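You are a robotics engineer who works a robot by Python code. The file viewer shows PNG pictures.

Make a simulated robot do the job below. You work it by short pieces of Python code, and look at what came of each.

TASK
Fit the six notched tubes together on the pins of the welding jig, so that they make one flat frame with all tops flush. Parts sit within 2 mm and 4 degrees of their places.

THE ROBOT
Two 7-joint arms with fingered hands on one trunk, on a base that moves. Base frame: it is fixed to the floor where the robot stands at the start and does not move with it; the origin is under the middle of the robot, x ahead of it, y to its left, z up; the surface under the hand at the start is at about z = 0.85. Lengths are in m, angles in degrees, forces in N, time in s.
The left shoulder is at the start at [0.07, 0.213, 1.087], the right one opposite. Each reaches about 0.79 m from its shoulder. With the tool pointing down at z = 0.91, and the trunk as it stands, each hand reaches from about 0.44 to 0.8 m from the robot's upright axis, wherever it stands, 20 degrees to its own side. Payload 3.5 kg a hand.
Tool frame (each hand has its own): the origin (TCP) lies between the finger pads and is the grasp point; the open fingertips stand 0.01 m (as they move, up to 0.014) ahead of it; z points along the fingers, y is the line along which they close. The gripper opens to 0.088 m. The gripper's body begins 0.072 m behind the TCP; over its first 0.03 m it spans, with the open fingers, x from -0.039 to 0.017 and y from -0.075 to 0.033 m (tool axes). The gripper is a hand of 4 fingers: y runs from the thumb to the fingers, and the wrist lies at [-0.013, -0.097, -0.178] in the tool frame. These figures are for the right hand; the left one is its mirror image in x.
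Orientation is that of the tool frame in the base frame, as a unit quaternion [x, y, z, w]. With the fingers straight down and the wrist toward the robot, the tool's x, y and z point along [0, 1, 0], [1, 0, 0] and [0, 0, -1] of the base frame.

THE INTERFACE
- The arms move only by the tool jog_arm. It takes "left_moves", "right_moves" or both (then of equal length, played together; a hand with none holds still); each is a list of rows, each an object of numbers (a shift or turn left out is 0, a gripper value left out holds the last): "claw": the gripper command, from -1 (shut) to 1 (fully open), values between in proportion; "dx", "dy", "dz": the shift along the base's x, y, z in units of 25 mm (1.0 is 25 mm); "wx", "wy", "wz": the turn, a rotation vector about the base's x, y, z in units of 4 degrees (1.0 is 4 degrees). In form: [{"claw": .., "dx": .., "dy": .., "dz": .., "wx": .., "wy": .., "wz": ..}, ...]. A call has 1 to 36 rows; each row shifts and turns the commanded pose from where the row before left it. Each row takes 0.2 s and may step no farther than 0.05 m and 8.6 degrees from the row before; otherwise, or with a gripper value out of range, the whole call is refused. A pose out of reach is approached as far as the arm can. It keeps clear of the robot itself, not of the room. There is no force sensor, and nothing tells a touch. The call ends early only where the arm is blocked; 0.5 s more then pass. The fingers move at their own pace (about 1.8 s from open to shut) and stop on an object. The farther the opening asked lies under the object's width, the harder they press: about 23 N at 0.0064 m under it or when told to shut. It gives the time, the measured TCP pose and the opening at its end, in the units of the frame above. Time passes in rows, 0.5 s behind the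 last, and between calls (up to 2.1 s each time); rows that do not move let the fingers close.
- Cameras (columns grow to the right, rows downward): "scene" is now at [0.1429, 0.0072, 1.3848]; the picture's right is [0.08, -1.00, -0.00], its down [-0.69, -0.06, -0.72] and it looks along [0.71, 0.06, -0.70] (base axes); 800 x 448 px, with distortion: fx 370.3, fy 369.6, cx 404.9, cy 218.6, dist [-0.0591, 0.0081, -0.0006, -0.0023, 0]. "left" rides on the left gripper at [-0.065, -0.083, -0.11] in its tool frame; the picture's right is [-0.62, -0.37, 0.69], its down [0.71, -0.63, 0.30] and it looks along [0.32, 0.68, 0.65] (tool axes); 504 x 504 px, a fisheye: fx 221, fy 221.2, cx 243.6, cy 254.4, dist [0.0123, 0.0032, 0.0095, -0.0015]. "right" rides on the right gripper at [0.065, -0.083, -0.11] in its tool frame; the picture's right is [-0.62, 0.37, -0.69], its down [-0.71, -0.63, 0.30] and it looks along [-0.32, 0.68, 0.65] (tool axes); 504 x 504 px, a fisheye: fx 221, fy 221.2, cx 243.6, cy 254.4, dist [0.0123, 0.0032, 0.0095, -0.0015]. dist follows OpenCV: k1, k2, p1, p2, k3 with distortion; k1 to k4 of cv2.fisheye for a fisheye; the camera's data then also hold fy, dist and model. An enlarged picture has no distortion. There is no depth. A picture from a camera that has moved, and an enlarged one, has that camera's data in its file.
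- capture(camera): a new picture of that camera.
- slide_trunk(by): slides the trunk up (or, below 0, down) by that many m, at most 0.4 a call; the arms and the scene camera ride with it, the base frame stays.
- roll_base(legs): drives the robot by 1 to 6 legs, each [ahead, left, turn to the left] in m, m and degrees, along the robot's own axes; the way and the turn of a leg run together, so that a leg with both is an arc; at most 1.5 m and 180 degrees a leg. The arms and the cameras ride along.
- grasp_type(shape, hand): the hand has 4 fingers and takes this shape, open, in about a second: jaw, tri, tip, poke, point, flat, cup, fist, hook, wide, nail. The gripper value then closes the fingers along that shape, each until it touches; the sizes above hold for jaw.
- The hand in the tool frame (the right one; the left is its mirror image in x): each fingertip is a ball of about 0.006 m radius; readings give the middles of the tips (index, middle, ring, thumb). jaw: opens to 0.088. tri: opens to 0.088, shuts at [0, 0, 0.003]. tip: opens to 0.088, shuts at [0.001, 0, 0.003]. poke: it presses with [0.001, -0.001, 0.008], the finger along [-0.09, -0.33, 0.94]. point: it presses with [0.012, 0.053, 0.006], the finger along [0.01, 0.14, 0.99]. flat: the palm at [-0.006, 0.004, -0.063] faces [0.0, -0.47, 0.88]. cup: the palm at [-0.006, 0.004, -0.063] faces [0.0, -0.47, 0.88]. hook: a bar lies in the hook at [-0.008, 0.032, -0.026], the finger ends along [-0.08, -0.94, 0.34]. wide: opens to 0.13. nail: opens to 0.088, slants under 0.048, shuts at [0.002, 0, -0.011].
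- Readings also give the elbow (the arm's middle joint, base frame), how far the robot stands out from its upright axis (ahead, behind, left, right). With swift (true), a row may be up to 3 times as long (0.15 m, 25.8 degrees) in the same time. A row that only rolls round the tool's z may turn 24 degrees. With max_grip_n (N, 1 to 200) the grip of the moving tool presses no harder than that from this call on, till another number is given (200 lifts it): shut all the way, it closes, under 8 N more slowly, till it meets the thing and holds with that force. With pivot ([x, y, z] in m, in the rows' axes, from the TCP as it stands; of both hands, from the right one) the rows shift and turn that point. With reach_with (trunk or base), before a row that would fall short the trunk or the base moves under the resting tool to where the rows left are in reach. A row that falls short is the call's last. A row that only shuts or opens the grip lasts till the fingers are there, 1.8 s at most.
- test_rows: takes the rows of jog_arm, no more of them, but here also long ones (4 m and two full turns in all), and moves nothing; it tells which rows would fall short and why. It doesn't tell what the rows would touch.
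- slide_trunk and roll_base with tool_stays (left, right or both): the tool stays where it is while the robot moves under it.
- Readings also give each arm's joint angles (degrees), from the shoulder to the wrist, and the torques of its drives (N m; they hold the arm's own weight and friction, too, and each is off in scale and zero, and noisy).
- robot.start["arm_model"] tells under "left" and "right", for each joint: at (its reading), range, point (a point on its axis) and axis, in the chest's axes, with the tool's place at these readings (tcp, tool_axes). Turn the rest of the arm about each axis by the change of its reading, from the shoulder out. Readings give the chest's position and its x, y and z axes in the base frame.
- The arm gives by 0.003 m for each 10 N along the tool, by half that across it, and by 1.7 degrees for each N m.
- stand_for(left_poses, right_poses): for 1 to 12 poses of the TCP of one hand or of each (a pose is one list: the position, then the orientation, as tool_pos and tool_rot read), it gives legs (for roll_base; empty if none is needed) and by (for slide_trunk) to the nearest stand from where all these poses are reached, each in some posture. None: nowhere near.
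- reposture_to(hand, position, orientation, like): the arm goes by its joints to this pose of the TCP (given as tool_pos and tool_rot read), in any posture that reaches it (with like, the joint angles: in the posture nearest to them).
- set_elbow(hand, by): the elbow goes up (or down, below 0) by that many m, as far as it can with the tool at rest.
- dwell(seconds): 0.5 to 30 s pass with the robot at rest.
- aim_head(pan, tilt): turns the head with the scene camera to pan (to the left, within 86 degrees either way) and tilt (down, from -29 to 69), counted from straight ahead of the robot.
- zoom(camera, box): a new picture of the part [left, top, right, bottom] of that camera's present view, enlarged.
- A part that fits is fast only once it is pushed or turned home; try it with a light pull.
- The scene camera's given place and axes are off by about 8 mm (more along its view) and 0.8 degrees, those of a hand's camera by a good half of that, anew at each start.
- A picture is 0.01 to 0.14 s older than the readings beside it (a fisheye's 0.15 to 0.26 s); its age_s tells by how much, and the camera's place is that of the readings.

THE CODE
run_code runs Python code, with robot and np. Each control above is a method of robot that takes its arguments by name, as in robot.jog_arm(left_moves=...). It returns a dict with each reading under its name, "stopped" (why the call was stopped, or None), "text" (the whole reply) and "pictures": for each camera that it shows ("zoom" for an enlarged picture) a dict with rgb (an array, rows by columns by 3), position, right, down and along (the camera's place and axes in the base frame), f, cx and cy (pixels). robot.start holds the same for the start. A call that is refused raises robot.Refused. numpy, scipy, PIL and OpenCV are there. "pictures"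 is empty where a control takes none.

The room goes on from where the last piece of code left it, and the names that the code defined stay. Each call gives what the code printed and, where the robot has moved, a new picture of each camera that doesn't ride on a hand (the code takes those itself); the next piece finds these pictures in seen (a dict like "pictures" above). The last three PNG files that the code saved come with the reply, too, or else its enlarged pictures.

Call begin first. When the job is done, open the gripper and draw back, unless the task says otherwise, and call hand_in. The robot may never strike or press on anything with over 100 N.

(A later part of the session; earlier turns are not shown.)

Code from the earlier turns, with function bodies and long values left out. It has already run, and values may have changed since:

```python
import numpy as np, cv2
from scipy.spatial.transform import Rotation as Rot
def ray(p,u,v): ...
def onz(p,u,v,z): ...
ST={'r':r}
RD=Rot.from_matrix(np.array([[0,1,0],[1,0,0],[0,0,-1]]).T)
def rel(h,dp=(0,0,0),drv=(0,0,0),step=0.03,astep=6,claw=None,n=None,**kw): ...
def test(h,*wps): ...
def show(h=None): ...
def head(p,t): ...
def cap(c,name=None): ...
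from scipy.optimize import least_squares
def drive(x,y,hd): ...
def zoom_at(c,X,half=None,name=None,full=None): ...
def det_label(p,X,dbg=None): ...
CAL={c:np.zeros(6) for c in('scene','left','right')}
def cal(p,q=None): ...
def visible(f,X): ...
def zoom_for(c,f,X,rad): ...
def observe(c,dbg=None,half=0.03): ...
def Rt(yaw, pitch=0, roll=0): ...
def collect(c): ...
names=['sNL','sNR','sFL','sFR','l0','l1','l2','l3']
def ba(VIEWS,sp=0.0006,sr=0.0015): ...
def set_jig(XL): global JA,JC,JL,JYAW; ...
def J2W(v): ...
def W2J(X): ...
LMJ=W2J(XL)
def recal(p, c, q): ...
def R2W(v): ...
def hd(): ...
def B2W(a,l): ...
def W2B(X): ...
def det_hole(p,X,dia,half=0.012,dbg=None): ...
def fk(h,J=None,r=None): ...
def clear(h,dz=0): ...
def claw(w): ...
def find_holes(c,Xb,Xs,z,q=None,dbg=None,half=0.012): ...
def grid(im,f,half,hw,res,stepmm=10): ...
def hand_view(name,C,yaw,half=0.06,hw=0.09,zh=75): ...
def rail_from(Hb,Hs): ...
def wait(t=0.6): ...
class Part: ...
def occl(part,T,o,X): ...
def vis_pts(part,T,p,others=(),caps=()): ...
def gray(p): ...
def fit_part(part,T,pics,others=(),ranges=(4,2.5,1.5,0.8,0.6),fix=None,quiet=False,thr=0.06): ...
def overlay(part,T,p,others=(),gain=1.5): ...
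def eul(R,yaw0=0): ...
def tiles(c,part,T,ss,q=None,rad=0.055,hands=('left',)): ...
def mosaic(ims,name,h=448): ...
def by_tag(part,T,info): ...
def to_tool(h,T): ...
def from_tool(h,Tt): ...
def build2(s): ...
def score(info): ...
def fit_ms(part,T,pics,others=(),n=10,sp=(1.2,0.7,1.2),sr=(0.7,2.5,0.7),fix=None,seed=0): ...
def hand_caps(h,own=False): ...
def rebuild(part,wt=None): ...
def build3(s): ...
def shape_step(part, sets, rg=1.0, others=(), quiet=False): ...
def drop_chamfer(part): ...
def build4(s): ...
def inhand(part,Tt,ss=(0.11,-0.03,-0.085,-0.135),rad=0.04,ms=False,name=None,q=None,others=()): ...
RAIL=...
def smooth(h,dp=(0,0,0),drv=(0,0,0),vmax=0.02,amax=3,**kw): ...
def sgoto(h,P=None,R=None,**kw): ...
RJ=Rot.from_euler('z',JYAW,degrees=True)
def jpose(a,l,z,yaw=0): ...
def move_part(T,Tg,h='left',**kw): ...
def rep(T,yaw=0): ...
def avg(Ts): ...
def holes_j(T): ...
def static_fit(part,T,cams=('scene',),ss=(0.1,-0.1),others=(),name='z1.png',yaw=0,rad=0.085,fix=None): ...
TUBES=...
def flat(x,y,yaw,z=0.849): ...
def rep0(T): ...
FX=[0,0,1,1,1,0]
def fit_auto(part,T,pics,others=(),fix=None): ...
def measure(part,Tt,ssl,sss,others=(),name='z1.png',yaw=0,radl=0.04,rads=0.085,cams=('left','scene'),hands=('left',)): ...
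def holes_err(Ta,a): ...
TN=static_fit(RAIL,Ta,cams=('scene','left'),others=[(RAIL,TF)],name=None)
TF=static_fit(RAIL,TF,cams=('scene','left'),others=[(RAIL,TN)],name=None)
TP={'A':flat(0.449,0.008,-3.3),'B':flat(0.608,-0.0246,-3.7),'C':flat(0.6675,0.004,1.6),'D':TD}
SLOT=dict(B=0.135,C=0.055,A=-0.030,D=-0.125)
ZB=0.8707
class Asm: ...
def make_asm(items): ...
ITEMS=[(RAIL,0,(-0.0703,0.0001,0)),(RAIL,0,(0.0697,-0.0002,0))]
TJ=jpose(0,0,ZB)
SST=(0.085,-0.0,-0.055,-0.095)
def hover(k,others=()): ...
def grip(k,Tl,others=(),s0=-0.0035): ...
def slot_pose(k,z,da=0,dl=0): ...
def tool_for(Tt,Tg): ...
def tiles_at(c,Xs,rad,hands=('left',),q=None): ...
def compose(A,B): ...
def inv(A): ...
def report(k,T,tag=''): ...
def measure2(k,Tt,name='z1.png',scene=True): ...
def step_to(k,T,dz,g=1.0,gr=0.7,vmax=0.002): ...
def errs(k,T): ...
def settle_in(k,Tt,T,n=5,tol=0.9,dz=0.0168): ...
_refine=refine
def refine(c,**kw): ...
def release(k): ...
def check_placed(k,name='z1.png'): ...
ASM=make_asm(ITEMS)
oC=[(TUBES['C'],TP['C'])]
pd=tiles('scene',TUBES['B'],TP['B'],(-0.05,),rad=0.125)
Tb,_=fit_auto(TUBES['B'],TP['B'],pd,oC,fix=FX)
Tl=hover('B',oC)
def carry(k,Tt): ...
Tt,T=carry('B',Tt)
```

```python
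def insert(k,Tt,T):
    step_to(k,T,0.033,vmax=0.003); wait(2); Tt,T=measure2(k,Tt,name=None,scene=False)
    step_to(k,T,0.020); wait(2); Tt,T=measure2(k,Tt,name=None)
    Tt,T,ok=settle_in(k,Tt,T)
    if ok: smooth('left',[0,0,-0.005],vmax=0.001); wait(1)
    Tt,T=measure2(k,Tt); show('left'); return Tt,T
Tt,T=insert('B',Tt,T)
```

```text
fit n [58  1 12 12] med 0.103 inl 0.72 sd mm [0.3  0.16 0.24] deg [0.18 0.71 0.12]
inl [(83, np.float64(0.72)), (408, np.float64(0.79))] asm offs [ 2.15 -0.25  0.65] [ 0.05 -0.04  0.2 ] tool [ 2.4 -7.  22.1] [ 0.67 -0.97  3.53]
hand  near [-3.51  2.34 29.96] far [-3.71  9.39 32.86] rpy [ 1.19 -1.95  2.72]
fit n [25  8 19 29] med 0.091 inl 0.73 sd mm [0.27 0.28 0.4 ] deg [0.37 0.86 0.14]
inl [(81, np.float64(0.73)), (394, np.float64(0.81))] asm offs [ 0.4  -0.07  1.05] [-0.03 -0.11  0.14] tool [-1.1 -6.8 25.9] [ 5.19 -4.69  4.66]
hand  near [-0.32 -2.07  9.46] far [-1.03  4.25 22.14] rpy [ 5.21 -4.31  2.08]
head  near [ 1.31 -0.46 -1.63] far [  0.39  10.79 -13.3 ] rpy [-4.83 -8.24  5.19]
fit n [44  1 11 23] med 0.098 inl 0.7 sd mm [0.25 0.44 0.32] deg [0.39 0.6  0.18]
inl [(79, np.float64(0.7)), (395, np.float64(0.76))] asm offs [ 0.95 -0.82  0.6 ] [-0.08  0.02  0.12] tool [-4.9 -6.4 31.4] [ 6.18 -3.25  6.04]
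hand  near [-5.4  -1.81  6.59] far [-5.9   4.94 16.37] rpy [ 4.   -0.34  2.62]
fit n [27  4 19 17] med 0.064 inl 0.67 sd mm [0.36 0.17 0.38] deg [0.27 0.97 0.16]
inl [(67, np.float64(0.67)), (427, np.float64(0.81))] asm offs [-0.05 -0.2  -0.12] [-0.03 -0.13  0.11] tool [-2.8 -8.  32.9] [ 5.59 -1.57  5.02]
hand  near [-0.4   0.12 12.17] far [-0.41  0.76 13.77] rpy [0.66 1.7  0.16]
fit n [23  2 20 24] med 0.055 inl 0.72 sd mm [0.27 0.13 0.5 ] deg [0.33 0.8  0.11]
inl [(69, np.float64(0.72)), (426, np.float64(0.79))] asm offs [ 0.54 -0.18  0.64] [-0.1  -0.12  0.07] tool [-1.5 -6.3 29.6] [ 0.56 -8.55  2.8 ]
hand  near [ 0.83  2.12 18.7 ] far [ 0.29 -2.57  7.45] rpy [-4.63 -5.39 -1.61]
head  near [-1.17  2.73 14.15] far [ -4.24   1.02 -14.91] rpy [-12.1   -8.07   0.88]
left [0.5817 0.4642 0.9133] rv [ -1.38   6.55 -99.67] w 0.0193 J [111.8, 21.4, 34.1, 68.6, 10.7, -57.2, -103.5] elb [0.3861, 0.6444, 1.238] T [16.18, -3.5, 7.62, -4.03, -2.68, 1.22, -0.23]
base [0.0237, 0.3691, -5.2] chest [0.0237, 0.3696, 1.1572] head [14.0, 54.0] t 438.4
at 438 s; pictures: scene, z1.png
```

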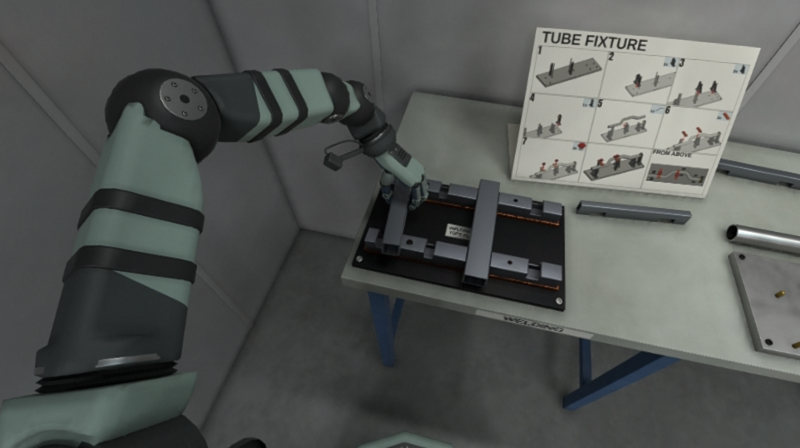

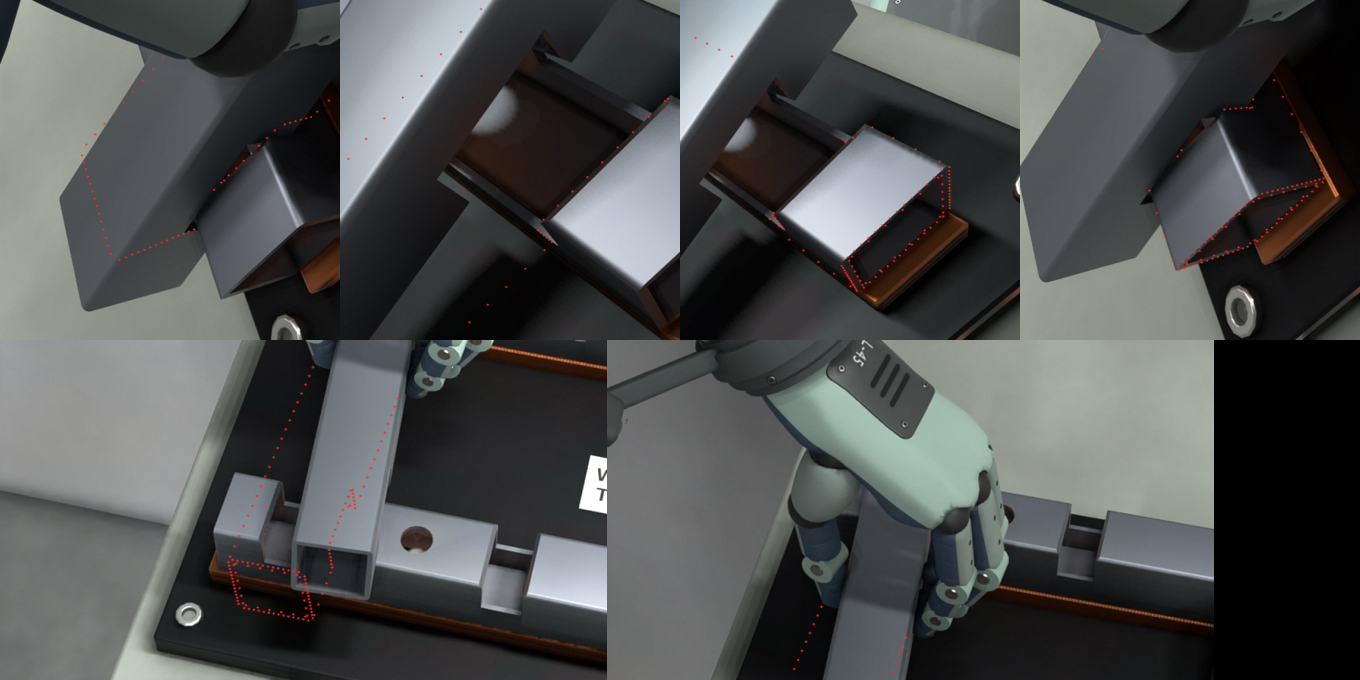

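```python
smooth('left',[0,0,0.04],vmax=0.004); wait(0.5)
sgoto('left',[0.576,0.4715,0.955],Rt(-96.5),vmax=0.004,amax=1); wait(2); show('left'); print(ST['r']['left_fingertips'])
Tt0=(RD.inv()*Rot.from_euler('ZYX',[2,0,0],degrees=True),np.array([0.003,-0.003,0.0205]))
T=from_tool('left',Tt0); pt=tiles('left',TUBES['B'],T,SST,rad=0.045)
mosaic([overlay(TUBES['B'],T,p) for p in pt],'z1.png',h=340)
for nm,part,T0,oth in(('near',RAIL,TN,[(TUBES['A'],slot_pose('A',ZB)),(TUBES['B'],T)]),('far',RAIL,TF,[(TUBES['A'],slot_pose('A',ZB)),(TUBES['B'],T)])):
    print(nm); static_fit(part,T0,others=oth,name=None)
static_fit(TUBES['A'],slot_pose('A',ZB),ss=(-.06,.06),rad=0.06,others=[(RAIL,TN),(RAIL,TF)],name=None,yaw=-90);
```

```text
left [0.5761 0.4721 0.9556] rv [  0.     0.   -96.42] w 0.0199 J [120.7, 28.6, 34.2, 80.2, 10.1, -50.6, -102.2] elb [0.3602, 0.6833, 1.2725] T [15.18, -2.22, 6.52, -3.44, -1.5, -0.22, -0.06]
base [0.0238, 0.3691, -5.2] chest [0.0246, 0.3705, 1.1564] head [14.0, 54.0] t 447.0
[[-0.0068, 0.0173, 0.0033], [0.0092, 0.016, 0.0025], [0.0227, 0.0159, 0.0006], [-0.0002, -0.0203, 0.0019]]
near
fit n [187 185] med 0.057 inl 0.86 sd mm [0.13 0.04 0.15] deg [0.1  0.27 0.06]
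   jig frame mm [-70.14  -0.19 870.98] rpy [ 0.   -0.05  0.16]
far
fit n [101 192] med 0.08 inl 0.82 sd mm [0.38 0.08 0.41] deg [0.22 0.34 0.2 ]
   jig frame mm [ 69.65  -0.3  870.63] rpy [-0.11  0.52  0.19]
fit n [122  48] med 0.048 inl 0.99 sd mm [0.2  0.66 0.89] deg [0.14 0.31 0.06]
   jig frame mm [ -0.69 -30.36 871.14] rpy [-0.1  -0.02 -0.07]
at 447 s; pictures: scene, z1.png
```

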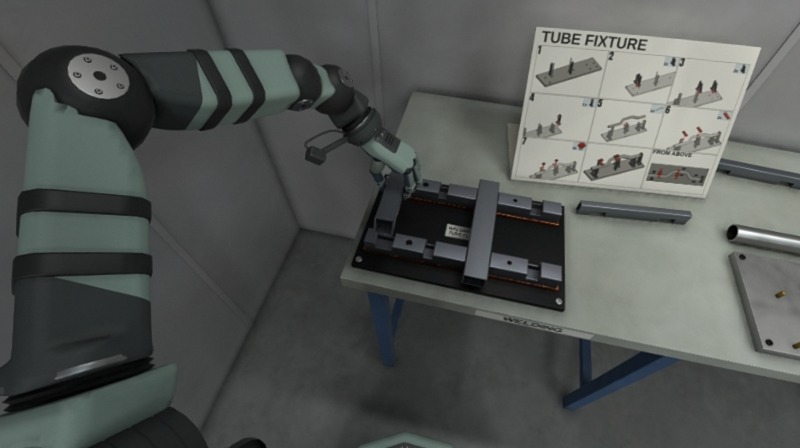

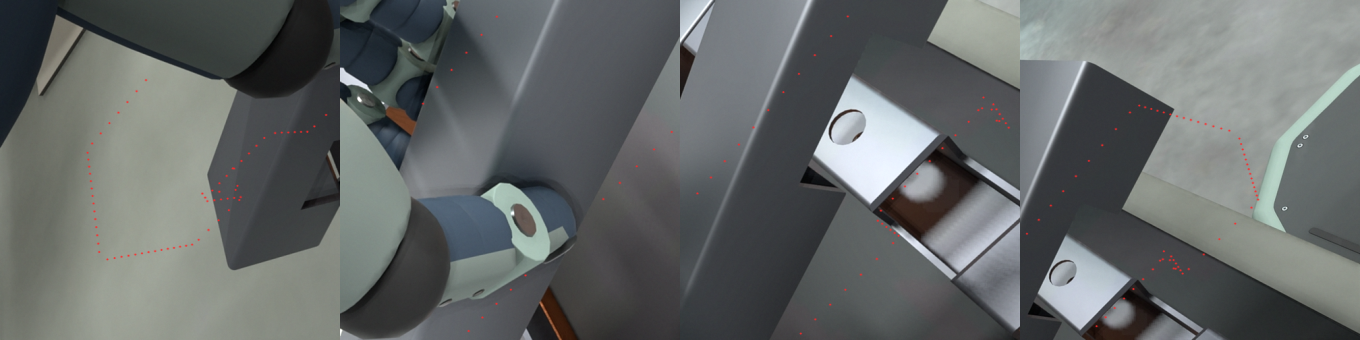

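```python
fl=cal(cap('left','z1.png')); ps=cal(zoom_at('scene',J2W([0,.135,.92]),half=100,name='z2.png',full=cal(cap('scene'))))
```

```text
at 447 s; pictures: z1.png, z2.png
```

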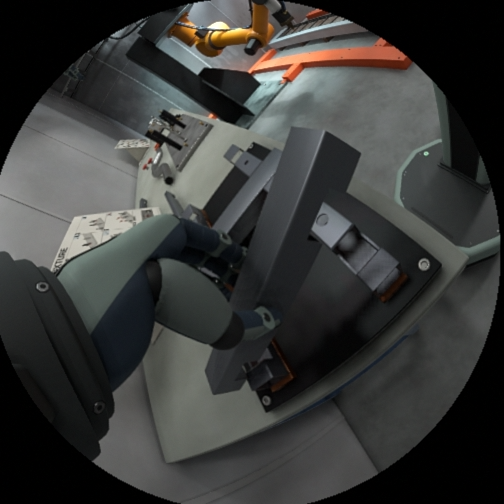

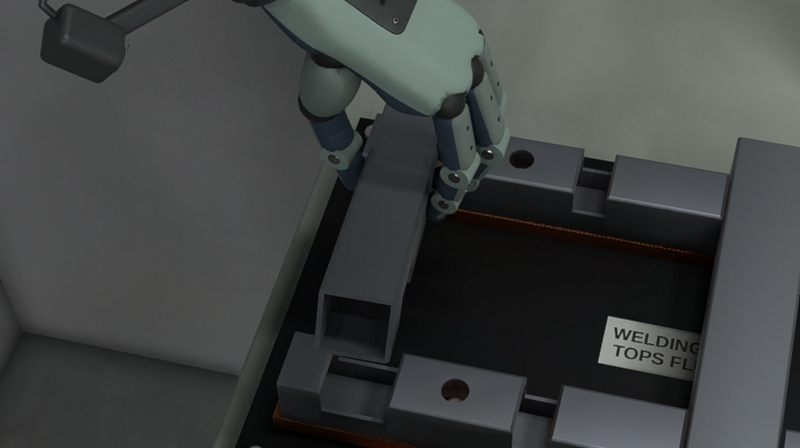

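```python
part=TUBES['B']; w=0.0145
obs=[(fl,(w,-.11,.0295),(293,127)),(fl,(-w,-.11,.0295),(325,131)),(fl,(-w,-.11,.0005),(361,152)),(fl,(w,.11,.0295),(206,369)),(fl,(-w,.11,.0295),(213,393)),(fl,(-w,.11,.0005),(240,388)),
     (ps,(-w,-.11,.0295),(319,291)),(ps,(w,-.11,.0295),(397,303)),(ps,(-w,-.11,.0005),(315,348)),(ps,(w,-.11,.0005),(389,363))]
def pnp(T,obs):
    def fun(x):
        R=T[0]*Rot.from_rotvec(x[3:]); return np.concatenate([np.cross(R.apply(X)+T[1]+x[:3]-ray(p,*uv)[0],ray(p,*uv)[1])*1e3 for p,X,uv in obs])
    s=least_squares(fun,np.zeros(6),x_scale=1e-2); print('pnp rms',np.sqrt(np.mean(s.fun**2))); return T[0]*Rot.from_rotvec(s.x[3:]),T[1]+s.x[:3]
T=pnp(T,obs); Tt=to_tool('left',T); Tt,T=inhand(part,Tt,ss=SST,ms=True,name='z1.png'); report('B',T)
print('far bottom corner',W2J(T[0].apply([0,.11,0])+T[1]),'far notch',W2J(T[0].apply([[0,.0853,0],[0,.0547,0]])+T[1]))
```

```text
pnp rms 0.500620518967909
fit n [76 15 48 54] med 0.05 inl 0.97 sd mm [0.13 0.06 0.1 ] deg [0.06 0.28 0.07]
in tool [-0.11 -2.66 21.07] [-19.39   4.88   6.18]
 near [ 6.29 -7.91 86.08] far [-2.38  6.79 39.77] rpy [-19.39   4.88   4.54]
far bottom corner [0.0998 0.1465 0.8981] far notch [[0.0766 0.144  0.9063]
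 [0.0479 0.1408 0.9164]]
at 447 s; pictures: z1.png
```

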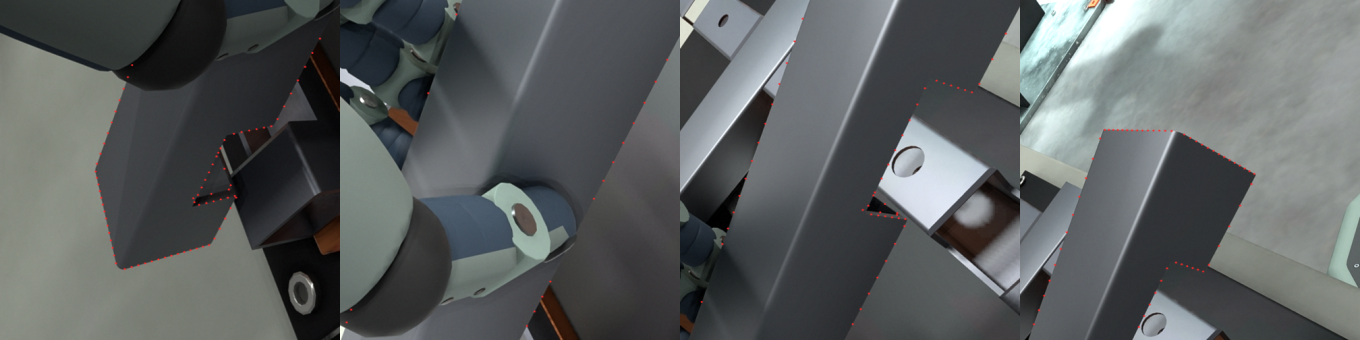

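```python
def campose():
    f=cal(cap('left')); return Rot.from_matrix(np.array([f['right'],f['down'],f['along']]).T),np.array(f['position'])
TRK={}
def trk_set(T): TRK['Tc']=compose(inv(campose()),T)
class Lost(Exception): pass
def good(info): return int((np.abs(info['e'])<0.25).sum()),(np.abs(info['e'])<0.25).mean()
def track(part,others=(),nmin=85):
    T0=compose(campose(),TRK['Tc']); pt=tiles('left',part,T0,SST,rad=0.042); c=np.array([0,0,0.017]); best=None
    starts=[(0,0)]+[(x,z) for x,z in[(0,1.2),(0,-1.2),(1.2,0),(-1.2,0),(0,2.4),(0,-2.4),(1.2,1.2),(-1.2,-1.2),(1.2,-1.2),(-1.2,1.2),(2.4,0),(-2.4,0),(2.4,2.4),(-2.4,-2.4),(2.4,-2.4),(-2.4,2.4),(0,3.6),(0,-3.6),(3.6,0),(-3.6,0)]]
    for i,(x,z) in enumerate(starts):
        R=T0[0]*Rot.from_rotvec([x,0,z],degrees=True); T,info=fit_part(part,(R,T0[1]+T0[0].apply(c)-R.apply(c)),pt,others,ranges=(2.2,1.6,1.1,.8,.6,.6),quiet=True)
        n,fr=good(info)
        if best is None or n>best[0]: best=(n,fr,T)
        if n>=130 and fr>0.9: break
    n,fr,T=best; shift=np.linalg.norm(T[0].apply(c)+T[1]-T0[0].apply(c)-T0[1])
    if n<nmin or fr<0.8 or shift>0.004:
        mosaic([overlay(part,T,p,others) for p in pt],'z1.png',h=340); raise Lost((n,fr,shift))
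    trk_set(T); return T,pt,(n,round(float(fr),2),i)
trk_set(T)
smooth('left',[0,0,0.07],vmax=0.008); wait(1); T,_,g=track(part); print(g,eul(T[0]))
sgoto('left',R2W([0.53,0.165,1.04]),Rt(hd()),vmax=0.02,amax=4); wait(1); T,_,g=track(part); print(g,eul(T[0]))
drive(*B2W(-0.01,-0.11),-4.8); head(10,50); wait(1); T,pt,g=track(part); print(g,eul(T[0]))
Tg=flat(*B2W(0.55,0.04),-4.0,0.90); Tt=to_tool('left',T); test('left',tool_for(Tt,Tg),tool_for(Tt,(Tg[0],Tg[1]-[0,0,.051])))
mosaic([overlay(part,T,p) for p in pt],'z1.png',h=300)
```

```text
(203, 0.98, 0) [-17.82   4.49 -87.67]
(199, 0.97, 0) [-18.95   4.12   3.05]
(208, 0.97, 0) [-18.31   3.71   4.76]
every row is in reach
left fingertips at the last pose, as now bent (base frame): [[0.568, -0.018, 0.867], [0.569, -0.006, 0.871], [0.57, 0.005, 0.878], [0.532, -0.006, 0.868]]
at 466 s; pictures: scene, z1.png
```

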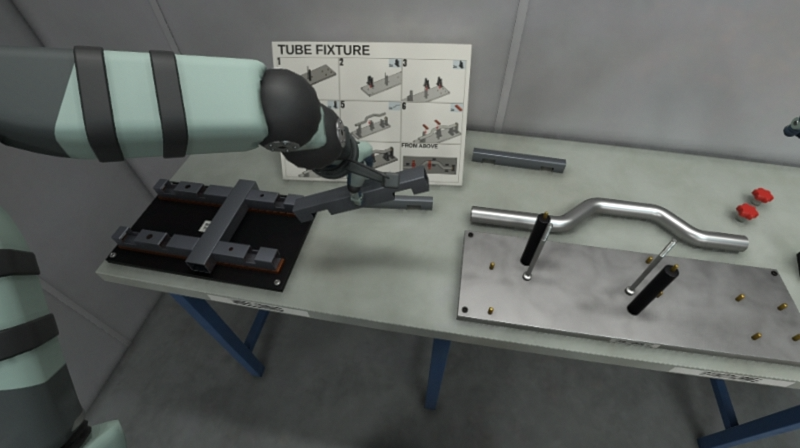

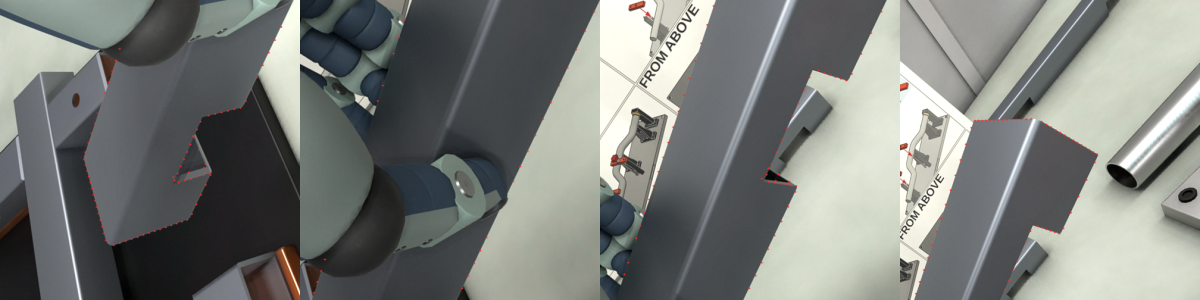

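```python
move_part(T,Tg,vmax=0.015,amax=2.5); wait(1); T,pt,g=track(part); print(g); rep0(T)
move_part(T,(Tg[0],Tg[1]-[0,0,.045]),vmax=0.008,amax=1); wait(1); T,pt,g=track(part); print(g); rep0(T)
move_part(T,(Tg[0],Tg[1]-[0,0,.0518]),vmax=0.002,amax=0.5); wait(0.6); T,pt,g=track(part); print(g); rep0(T)
assert T[1][2]<0.8515
rel('left',claw=claw(0.05),n=1); wait(0.6)
smooth('left',[0,0,0.08],vmax=0.012)
TP['B']=flat(T[1][0],T[1][1],eul(T[0])[2])
Tl=hover('B',oC)
```

```text
(197, 0.97, 0)
   world [ 0.5523 -0.0059  0.8998] rpy [-0.46  0.06 -5.03] bench [0.5509 0.0402 0.8998]
(211, 0.97, 0)
   world [ 0.5507 -0.0064  0.8546] rpy [-0.14  0.26 -4.6 ] bench [0.5494 0.0396 0.8546]
(206, 0.96, 0)
   world [ 0.5519 -0.0054  0.8493] rpy [-0.03 -0.21 -4.03] bench [0.5504 0.0407 0.8493]
left [ 0.5509 -0.0102  0.9031] rv [-0.08 -0.08 -5.43] w 0.0462 J [120.9, 22.6, 40.1, 104.4, 39.2, 17.1, -14.0] elb [0.3265, 0.171, 1.2792] T [13.02, -0.35, 5.04, -2.55, -0.41, 0.63, -0.03]
base [-0.0186, -0.1054, -5.1] chest [-0.0163, -0.1081, 1.1547] head [9.9, 49.9] t 484.6
fit n [62 19 31 56] med 0.045 inl 0.98 sd mm [0.11 0.07 0.15] deg [0.12 0.3  0.07]
   world [ 0.5513 -0.0062  0.847 ] rpy [ 0.14 -0.16 -4.18] bench [0.5498 0.0399 0.847 ]
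   world [ 0.5519 -0.0054  0.849 ] rpy [ 0.    0.   -4.03] bench [0.5504 0.0407 0.849 ]
y0 28 -0.0 | y1 6 0.12 | y2 6 0.15 | y3 6 -0.02 | y4 6 0.0 | y5 26 -0.0 |
at 485 s; pictures: scene, z1.png
```

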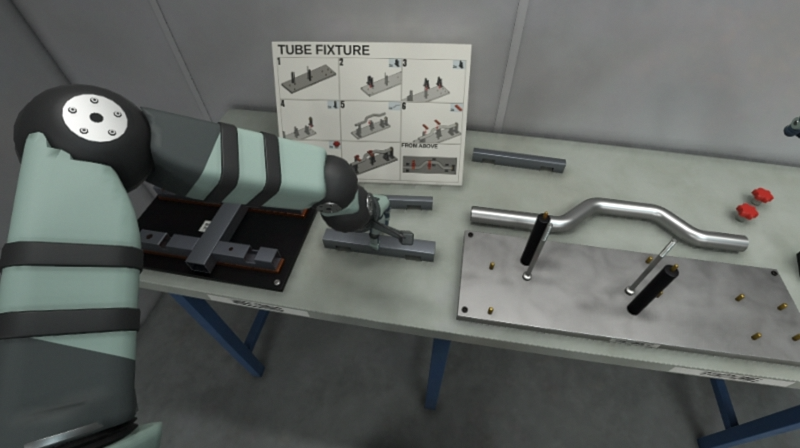

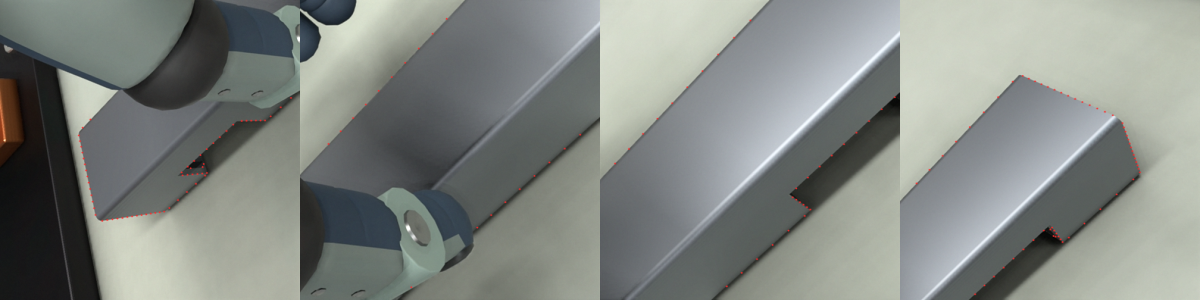

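```python
def measure2(k,Tt=None,name='z1.png',scene=True):
    part=TUBES[k]; s=SLOT[k]; T,pt,g=track(part,[(ASM,TJ)]); Tt=to_tool('left',T)
    ls=sorted(set(float(np.clip(s+d,-.15,.15)) for d in(0.04,0.10)))
    pa=tiles_at('left',[J2W([a,l,0.895]) for a in(-.07,.07) for l in ls]+[J2W([-.07,max(s-0.06,-.155),0.895])],0.04)
    TA,i2=fit_part(ASM,TJ,pa,[(part,T)],ranges=(2.5,2,1.5,1,.8,.6,.6),quiet=True)
    if good(i2)[1]<0.76: TA,i2=fit_ms(ASM,TJ,pa,[(part,T)],n=8,sp=(1,1,1),sr=(.1,.1,.1))
    off=(W2J(TA[1])-[0,0,ZB])*1e3
    if good(i2)[1]<0.68 or np.abs(off).max()>3.5: raise Lost(('asm',good(i2),off))
    TL=compose(compose(TJ,inv(TA)),T)
    print(g,(good(i2)[0],good(i2)[1].round(2)),'asm',off.round(1),eul(RJ.inv()*TA[0]),'in tool',eul(RD*Tt[0]))
    report(k,TL,'   hand ')
    ims=[overlay(part,T,p,[(ASM,TA)]) for p in (pt[0],pt[2])]
    if scene:
        ps=tiles('scene',part,TL,(-0.07,0.07),rad=0.05)
        TS,i3=fit_part(part,TL,ps,[(ASM,TJ)],ranges=(1.2,1,.8,.6),quiet=True); report(k,TS,'   head '); ims+=[overlay(part,TL,ps[0],[(ASM,TJ)])]
    if name: mosaic(ims,name,h=340)
    return Tt,TL
_step=step_to
def step_to(k,T,dz,**kw):
    e=errs(k,T); r=eul(Rot.from_euler('z',90,degrees=True)*RJ.inv()*T[0])
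    if np.abs(e[:,:2].mean(0)).max()>4 or np.abs(r).max()>3.5: raise Lost(('far off',e,r))
    return _step(k,T,dz,**kw)
def carry(k,Tt):
    assert np.abs(eul(RD*Tt[0])).max()<6
    part=TUBES[k]
    drive(*B2W(-0.01,0.386+SLOT[k]-0.165),-4.8); wait(1); T,_,g=track(part); Tt=to_tool('left',T)
    test('left',tool_for(Tt,slot_pose(k,0.98)),tool_for(Tt,slot_pose(k,ZB-0.005)))
    sgoto('left',*tool_for(Tt,slot_pose(k,0.98)),vmax=0.025,amax=5); wait(1.5)
    T,_,g=track(part); print(g); rep(T,-90)
    Tg=slot_pose(k,0.925); Tg=(Rot.from_rotvec((Tg[0]*T[0].inv()).as_rotvec()*0.6)*T[0],Tg[1])
    move_part(T,Tg,vmax=0.01); head(14,54); wait(2); show('left')
    return measure2(k)
Tt,T=grip('B',Tl,oC); trk_set(T)
smooth('left',[-0.005,0,0.04],vmax=0.012); sgoto('left',R2W([0.53,0.165,1.02]),None,vmax=0.025)
Tt,T=carry('B',Tt)
```

```text
left [ 0.5529 -0.0085  0.8656] rv [-0.08 -0.08 -6.  ] w 0.02 J [115.6, 21.6, 38.2, 101.5, 35.0, 20.0, -16.3] elb [0.3391, 0.1666, 1.2563] T [13.41, -0.84, 5.47, -2.35, -0.37, 0.91, -0.01]
base [-0.0187, -0.1054, -5.1] chest [-0.0163, -0.1081, 1.1547] head [9.9, 49.9] t 489.3
[[-0.0037, 0.0159, 0.0033], [0.0087, 0.0155, 0.0027], [0.0229, 0.0143, 0.0008], [-0.0006, -0.0209, 0.002]]
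fit n [67 10 35 58] med 0.044 inl 0.98 sd mm [0.11 0.07 0.11] deg [0.08 0.28 0.06]
in tool [ 2.15 -2.2  16.12] [0.08 0.15 3.53]
   world [ 0.551  -0.0062  0.8495] rpy [-0.    0.07 -2.47] bench [0.5495 0.0399 0.8495]
fit n [66 12 32 57] med 0.043 inl 0.98 sd mm [0.1  0.1  0.11] deg [0.09 0.3  0.07]
in tool [ 2.88 -3.31 18.97] [ 1.36 -0.35  3.75]
   world [ 0.5512 -0.0054  0.8725] rpy [ 1.36 -0.35 -2.17] bench [0.5497 0.0406 0.8725]
every row is in reach
left fingertips at the last pose, as now bent (base frame): [[0.57, 0.455, 0.88], [0.583, 0.453, 0.881], [0.598, 0.452, 0.883], [0.579, 0.491, 0.881]]
(158, 0.95, 0)
   jig frame mm [ -0.8  134.25 979.99] rpy [-1.99  0.14 -0.18]
left [0.5761 0.4711 0.9434] rv [ -0.46   1.01 -97.22] w 0.0192 J [119.7, 29.7, 33.2, 79.4, 10.7, -51.7, -104.0] elb [0.3658, 0.673, 1.2596] T [15.5, -2.71, 6.72, -3.34, -1.43, -0.26, -0.05]
base [0.0208, 0.3623, -5.8] chest [0.0262, 0.36, 1.1547] head [13.9, 53.9] t 513.6
(153, 0.92, 0) (230, np.float64(0.8)) asm [ 0.3  0.6 -0.2] [0.06 0.04 0.1 ] in tool [ 0.69 -0.16  2.58]
   hand  near [-0.49 -0.68 55.25] far [-0.5  -0.28 54.78] rpy [-0.19  0.11  0.04]
   head  near [-0.31 -0.84 54.92] far [-0.31 -0.36 54.13] rpy [-0.33 -0.1   0.08]
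at 514 s; pictures: scene, z1.png
```

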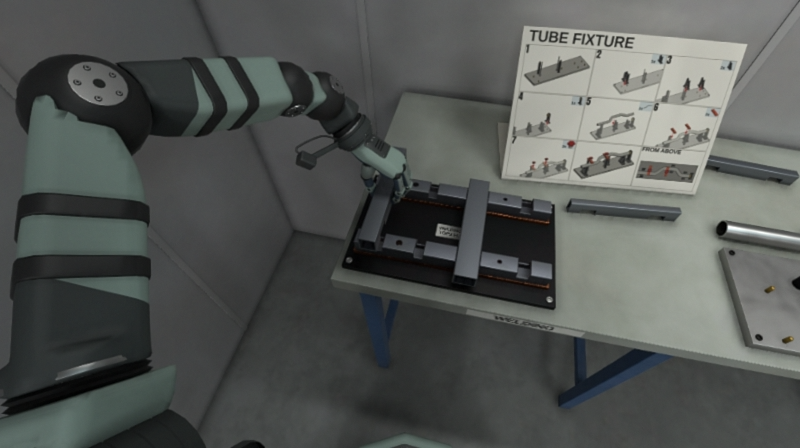

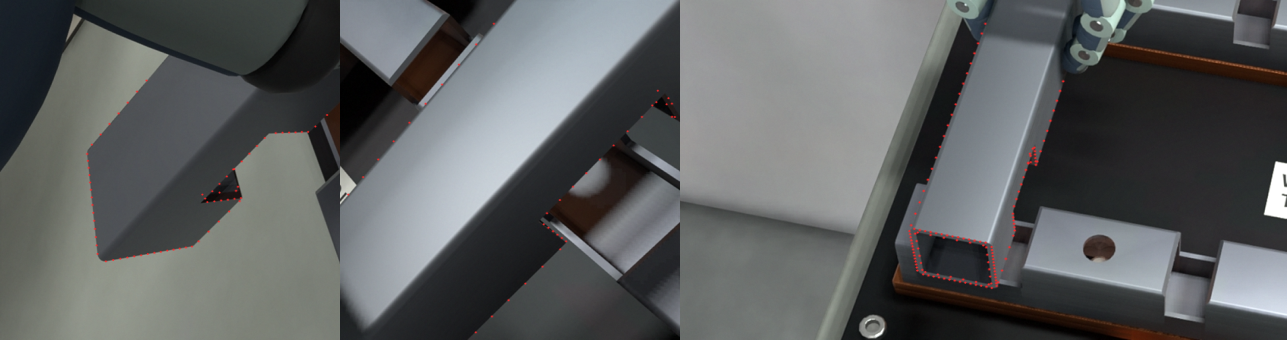

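```python
step_to('B',T,0.034,vmax=0.003); wait(2); Tt,T=measure2('B',name=None)
step_to('B',T,0.020,gr=0.5); wait(2); Tt,T=measure2('B'); show('left')
```

```text
(158, 0.91, 1) (203, np.float64(0.79)) asm [ 0.2 -0.4 -0.9] [-0.1  -0.07  0.03] in tool [ 0.5  -0.22  5.44]
   hand  near [ 1.73 -3.2  35.23] far [ 1.54  4.36 34.08] rpy [-0.47  0.26  2.97]
   head  near [ 1.3  -4.38 35.2 ] far [ 1.04  4.48 34.43] rpy [-0.31  0.1   3.5 ]
(148, 0.94, 0) (221, np.float64(0.8)) asm [ 1.9 -1.2 -0.3] [-0.13  0.05  0.12] in tool [0.06 0.01 3.11]
   hand  near [-0.42 -0.04 20.8 ] far [-0.45 -2.03 19.13] rpy [-0.69  0.12 -0.94]
   head  near [-0.94 -0.61 21.75] far [-0.98 -2.35 19.38] rpy [-0.97 -0.17 -0.83]
left [0.5763 0.4704 0.9072] rv [ -0.64   0.64 -98.72] w 0.02 J [115.3, 29.1, 32.3, 78.3, 7.8, -49.9, -106.2] elb [0.3733, 0.6694, 1.246] T [14.96, -1.94, 5.85, -2.32, -1.02, -1.12, 0.01]
base [0.0208, 0.3622, -5.8] chest [0.0272, 0.3594, 1.1548] head [13.9, 53.9] t 523.4
at 523 s; pictures: scene, z1.png
```

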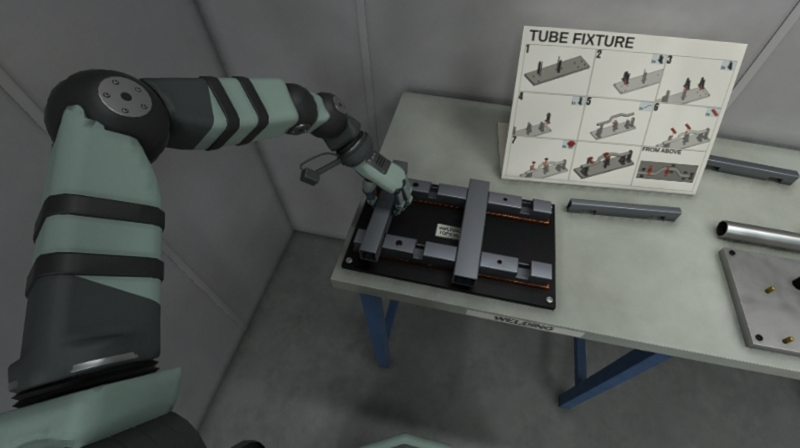

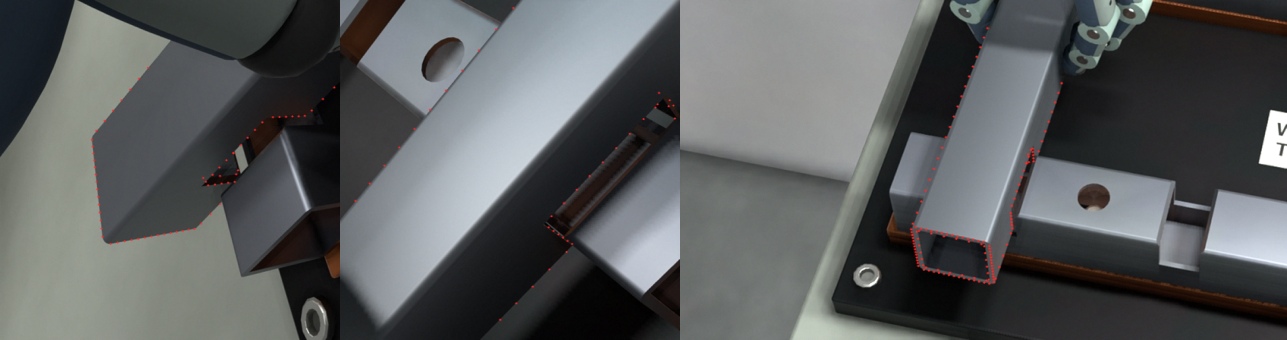

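```python
def settle_in(k,Tt,T,n=5,tol=0.9,dz=0.017):
    for i in range(n):
        step_to(k,T,dz,g=0.8,gr=0.5,vmax=0.001); wait(1.5); Tt,T=measure2(k,name=None,scene=False); print('      T',ST['r']['left_joint torques'])
        e=errs(k,T)
        if np.abs(e[:,:2]).max()<tol and e[:,2].max()<18.5: return Tt,T,True
    return Tt,T,False
Tt,T,ok=settle_in('B',Tt,T,n=3)
if ok: smooth('left',[0,0,-0.005],vmax=0.001); wait(1)
Tt,T=measure2('B'); show('left')
```

```text
(135, 0.92, 0) (218, np.float64(0.78)) asm [ 1.3  0.3 -0.7] [-0.01  0.15  0.12] in tool [ 0.84 -0.1   3.46]
   hand  near [-0.86 -0.3  16.8 ] far [-0.88 -0.88 18.65] rpy [ 0.76  0.02 -0.36]
      T [14.51, -2.39, 5.45, -2.19, -0.92, -1.1, 0.07]
(128, 0.86, 20) (219, np.float64(0.79)) asm [ 1.  -0.1 -0.6] [-0.12  0.05  0.08] in tool [1.   0.04 3.56]
   hand  near [-1.5   0.29 15.35] far [-1.5   0.61 15.95] rpy [0.25 0.15 0.01]
      T [15.18, -1.35, 5.77, -3.53, -1.06, -0.02, 0.02]
(136, 0.94, 0) (214, np.float64(0.79)) asm [ 1.4 -1.1 -0.7] [-0.15 -0.06  0.15] in tool [0.55 0.06 5.02]
   hand  near [-0.38 -0.77 17.24] far [-0.44  3.52 16.48] rpy [-0.31  0.11  1.63]
      T [15.4, -2.36, 6.48, -3.13, -1.45, -0.29, -0.1]
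(138, 0.95, 0) (213, np.float64(0.78)) asm [ 1.4 -1.1 -0.6] [-0.18 -0.1   0.16] in tool [0.58 0.07 5.  ]
   hand  near [-0.39 -0.77 17.24] far [-0.44  3.46 16.47] rpy [-0.32  0.16  1.61]
   head  near [-0.75 -1.23 17.97] far [-0.81  3.19 16.61] rpy [-0.56 -0.19  1.69]
left [0.5777 0.4726 0.9058] rv [ -0.73   0.55 -98.02] w 0.0193 J [114.7, 29.3, 32.2, 77.8, 7.5, -49.7, -105.9] elb [0.3754, 0.6733, 1.2422] T [15.4, -2.36, 6.48, -3.13, -1.45, -0.29, -0.1]
base [0.0208, 0.3623, -5.8] chest [0.0252, 0.359, 1.1548] head [13.9, 53.9] t 530.9
at 531 s; pictures: scene, z1.png
```

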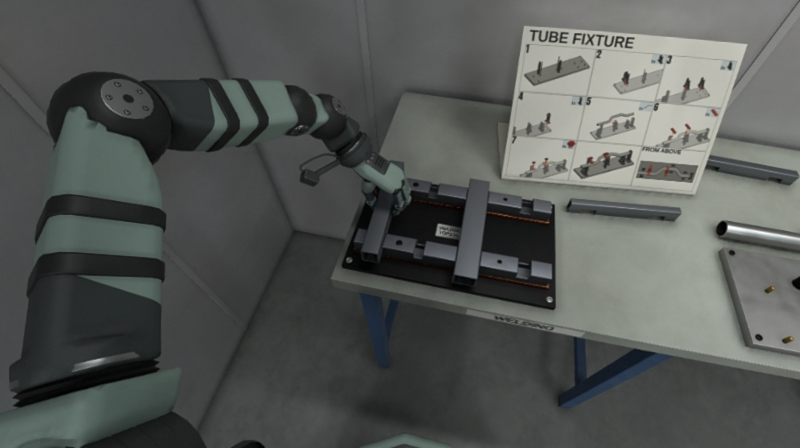

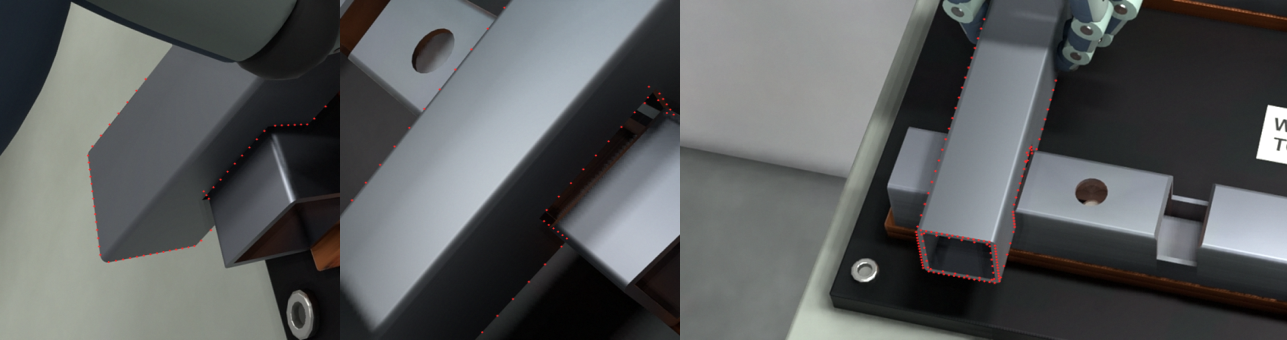

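```python
for i in range(8):
    wait(0.5); T_,_,g=track(TUBES['B'],[(ASM,TJ)]); Tt=to_tool('left',T_); print(ST['r']['clock'],eul(RD*Tt[0]),(Tt[1]*1e3).round(1),np.array(ST['r']['left_fingertips'])[:,1],ST['r']['left_gripper_width'])
Tt,T=measure2('B')
```

```text
531.4 [0.48 0.1  3.98] [ 2.6 -2.3 19.3] [ 0.0158  0.0154  0.0145 -0.0208] 0.0192
531.9 [0.29 0.03 4.1 ] [ 3.2 -1.8 18.2] [ 0.0158  0.0154  0.0145 -0.0208] 0.0192
532.4 [0.39 0.02 4.18] [ 3.2 -1.7 18.4] [ 0.0158  0.0154  0.0145 -0.0208] 0.0192
533.0 [0.34 0.04 4.15] [ 3.2 -1.7 18.2] [ 0.0158  0.0154  0.0145 -0.0208] 0.0192
533.5 [0.32 0.03 4.16] [ 3.2 -1.7 18.2] [ 0.0158  0.0154  0.0145 -0.0208] 0.0192
534.0 [0.32 0.07 4.16] [ 3.2 -1.8 18.2] [ 0.0158  0.0154  0.0145 -0.0208] 0.0192
534.5 [0.35 0.03 4.16] [ 3.2 -1.7 18.2] [ 0.0158  0.0154  0.0145 -0.0208] 0.0192
535.0 [0.34 0.01 4.17] [ 3.2 -1.7 18.2] [ 0.0158  0.0154  0.0145 -0.0208] 0.0192
(134, 0.92, 0) (219, np.float64(0.79)) asm [ 1.4 -1.1 -0.8] [-0.13 -0.04  0.15] in tool [0.33 0.05 4.17]
   hand  near [ 0.02 -0.23 17.62] far [ 0.    1.99 16.37] rpy [-0.51  0.07  0.78]
   head  near [-0.01 -0.36 18.07] far [-0.04  1.74 16.19] rpy [-0.77 -0.09  0.74]
at 535 s; pictures: scene, z1.png
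```

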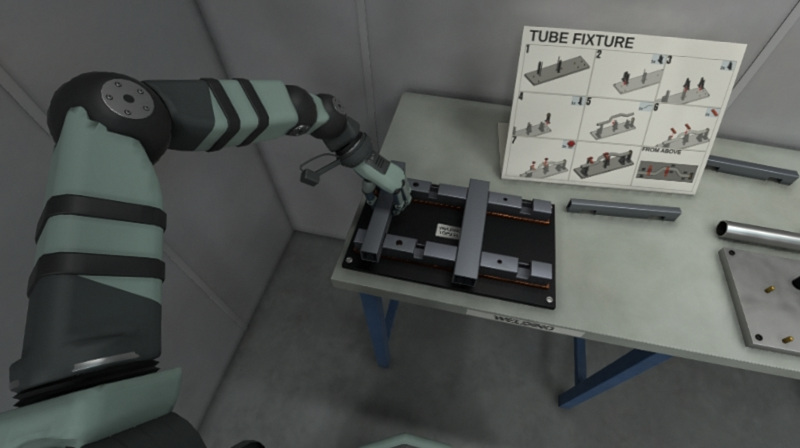

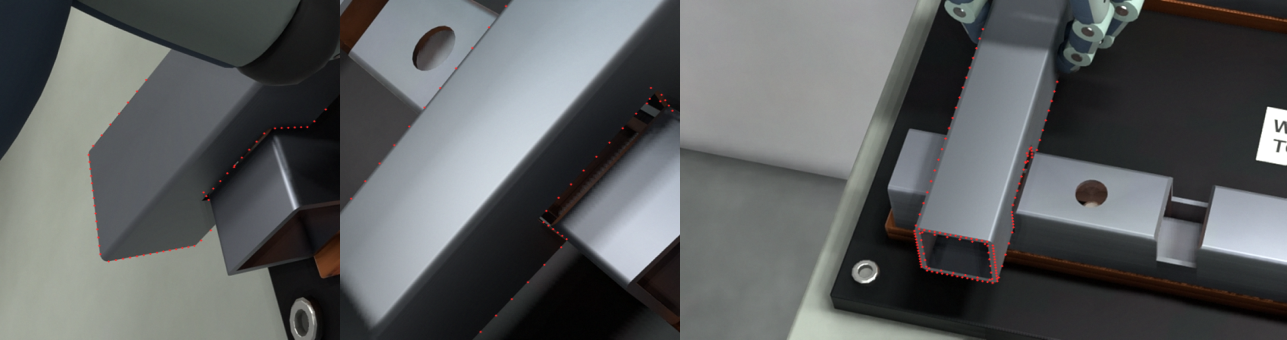

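```python
step_to('B',T,0.0135,g=0.9,gr=0.7,vmax=0.0008); wait(3); Tt,T=measure2('B'); show('left')
```

```text
(116, 0.85, 20) (221, np.float64(0.79)) asm [ 2.5 -0.9 -1.1] [-0.05  0.08  0.28] in tool [1.67 0.32 4.17]
   hand  near [-0.27  0.1  11.36] far [-0.3   0.82 14.22] rpy [1.17 0.6  0.18]
   head  near [-0.29  0.02 12.34] far [-0.31  0.64 14.41] rpy [ 0.85 -0.08  0.13]
left [0.576  0.4725 0.9011] rv [ -0.28   0.64 -98.49] w 0.0198 J [114.2, 29.0, 32.0, 77.6, 7.2, -49.5, -106.4] elb [0.3769, 0.6682, 1.2408] T [15.47, -1.29, 5.84, -3.56, -1.28, 0.11, -0.01]
base [0.0208, 0.3623, -5.8] chest [0.0249, 0.3588, 1.1548] head [13.9, 53.9] t 540.3
at 540 s; pictures: scene, z1.png
```

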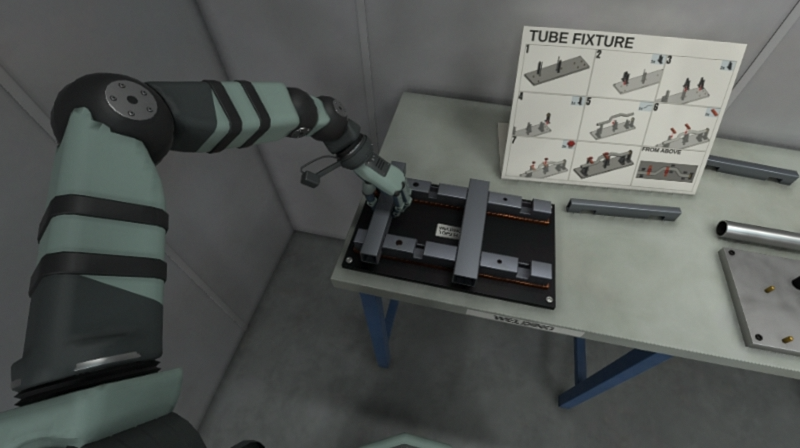

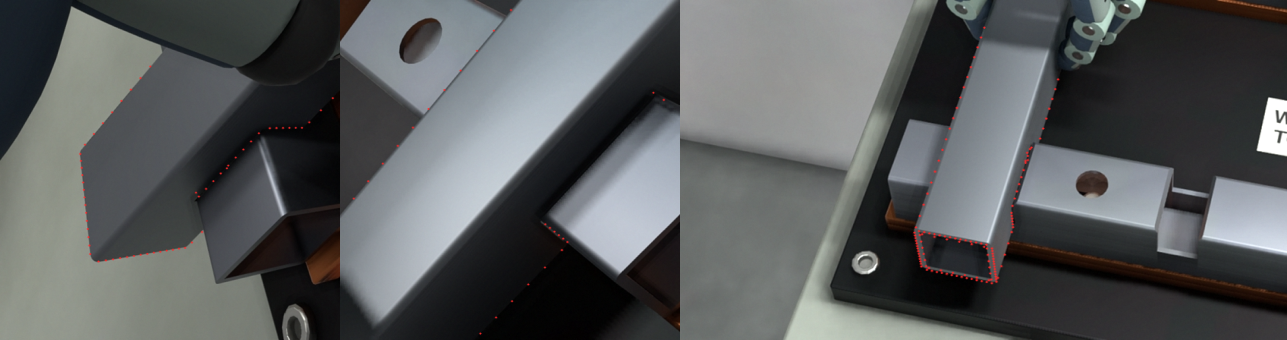

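```python
smooth('left',-JL*0.0004+JA*0.0002+[0,0,-0.003],JL*0.7+[0,0,-0.2],vmax=0.0008,amax=0.2); wait(2); Tt,T=measure2('B'); show('left')
```

```text
(102, 0.94, 20) (236, np.float64(0.84)) asm [ 1.9 -0.1 -0.5] [ 0.04  0.14 -0.01] in tool [1.26 0.01 4.26]
   hand  near [-0.26 -0.5   8.52] far [-0.26  0.08  9.13] rpy [ 0.25 -0.03  0.11]
   head  near [ 0.16 -0.2  10.82] far [ 0.16 -0.25  9.58] rpy [-0.51 -0.18 -0.14]
left [0.5776 0.471  0.8972] rv [ -0.92   0.92 -98.94] w 0.0198 J [113.3, 28.4, 32.1, 76.3, 6.9, -50.7, -106.3] elb [0.3803, 0.6634, 1.2374] T [15.84, -2.28, 6.13, -3.51, -1.43, -0.21, -0.07]
base [0.0208, 0.3623, -5.8] chest [0.0252, 0.3589, 1.1548] head [13.9, 53.9] t 543.7
at 544 s; pictures: scene, z1.png
```

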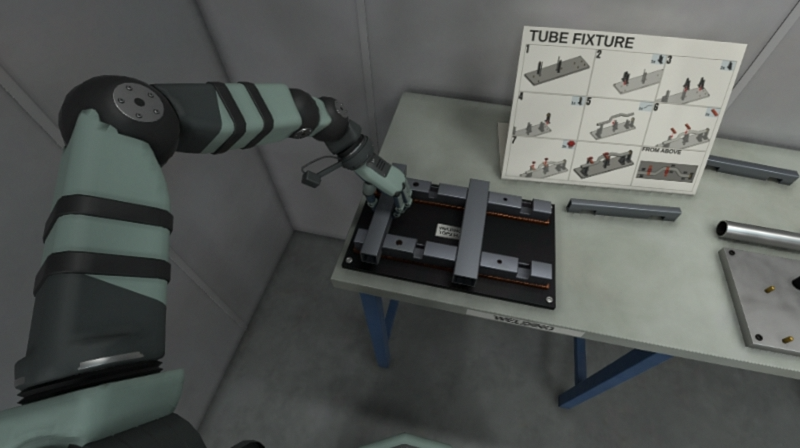

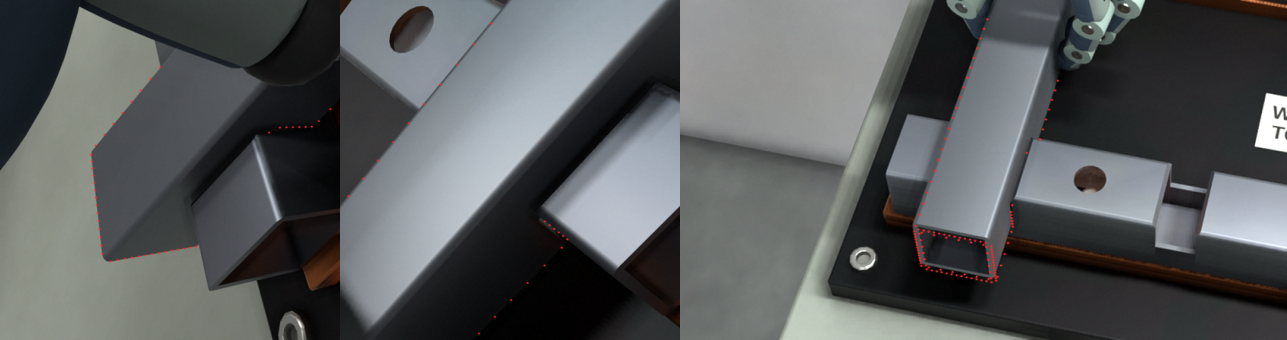

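```python
smooth('left',[0,0,-0.0105],vmax=0.0015); wait(1); show('left')
ps=tiles('scene',TUBES['B'],slot_pose('B',ZB),(-0.07,0.07),rad=0.05)
TS,i3=fit_part(TUBES['B'],slot_pose('B',ZB),ps,[(ASM,TJ)],ranges=(2,1.2,1,.8,.6)); e=report('B',TS,'   head ')
mosaic([overlay(TUBES['B'],slot_pose('B',ZB),p,[(ASM,TJ)]) for p in ps],'z2.png',h=300)
if np.abs(e).max()<1.5 and good(i3)[1]>0.8:
    release('B'); check_placed('B')
```

```text
left [0.5769 0.4716 0.888 ] rv [ -0.92   0.92 -98.71] w 0.0195 J [112.0, 28.2, 32.1, 75.9, 6.4, -49.9, -106.4] elb [0.3819, 0.6644, 1.2329] T [15.16, -3.02, 6.58, -2.46, -1.77, -0.64, -0.08]
base [0.0208, 0.3623, -5.8] chest [0.0265, 0.3606, 1.1548] head [13.9, 53.9] t 547.8
fit n [114  33] med 0.048 inl 0.94 sd mm [0.24 0.7  0.95] deg [0.15 0.32 0.06]
   head  near [ 0.07 -0.4   1.12] far [ 0.07 -0.56  0.37] rpy [-0.31 -0.21 -0.19]
hand  near [-0.14 -0.32 -1.96] far [-0.18 -0.29  1.52] rpy [ 1.42 -1.25 -0.14]
head  near [ 0.07 -0.24  0.55] far [ 0.07 -0.53  0.27] rpy [-0.12 -0.13 -0.24]
at 554 s; pictures: scene, z2.png, z1.png
```

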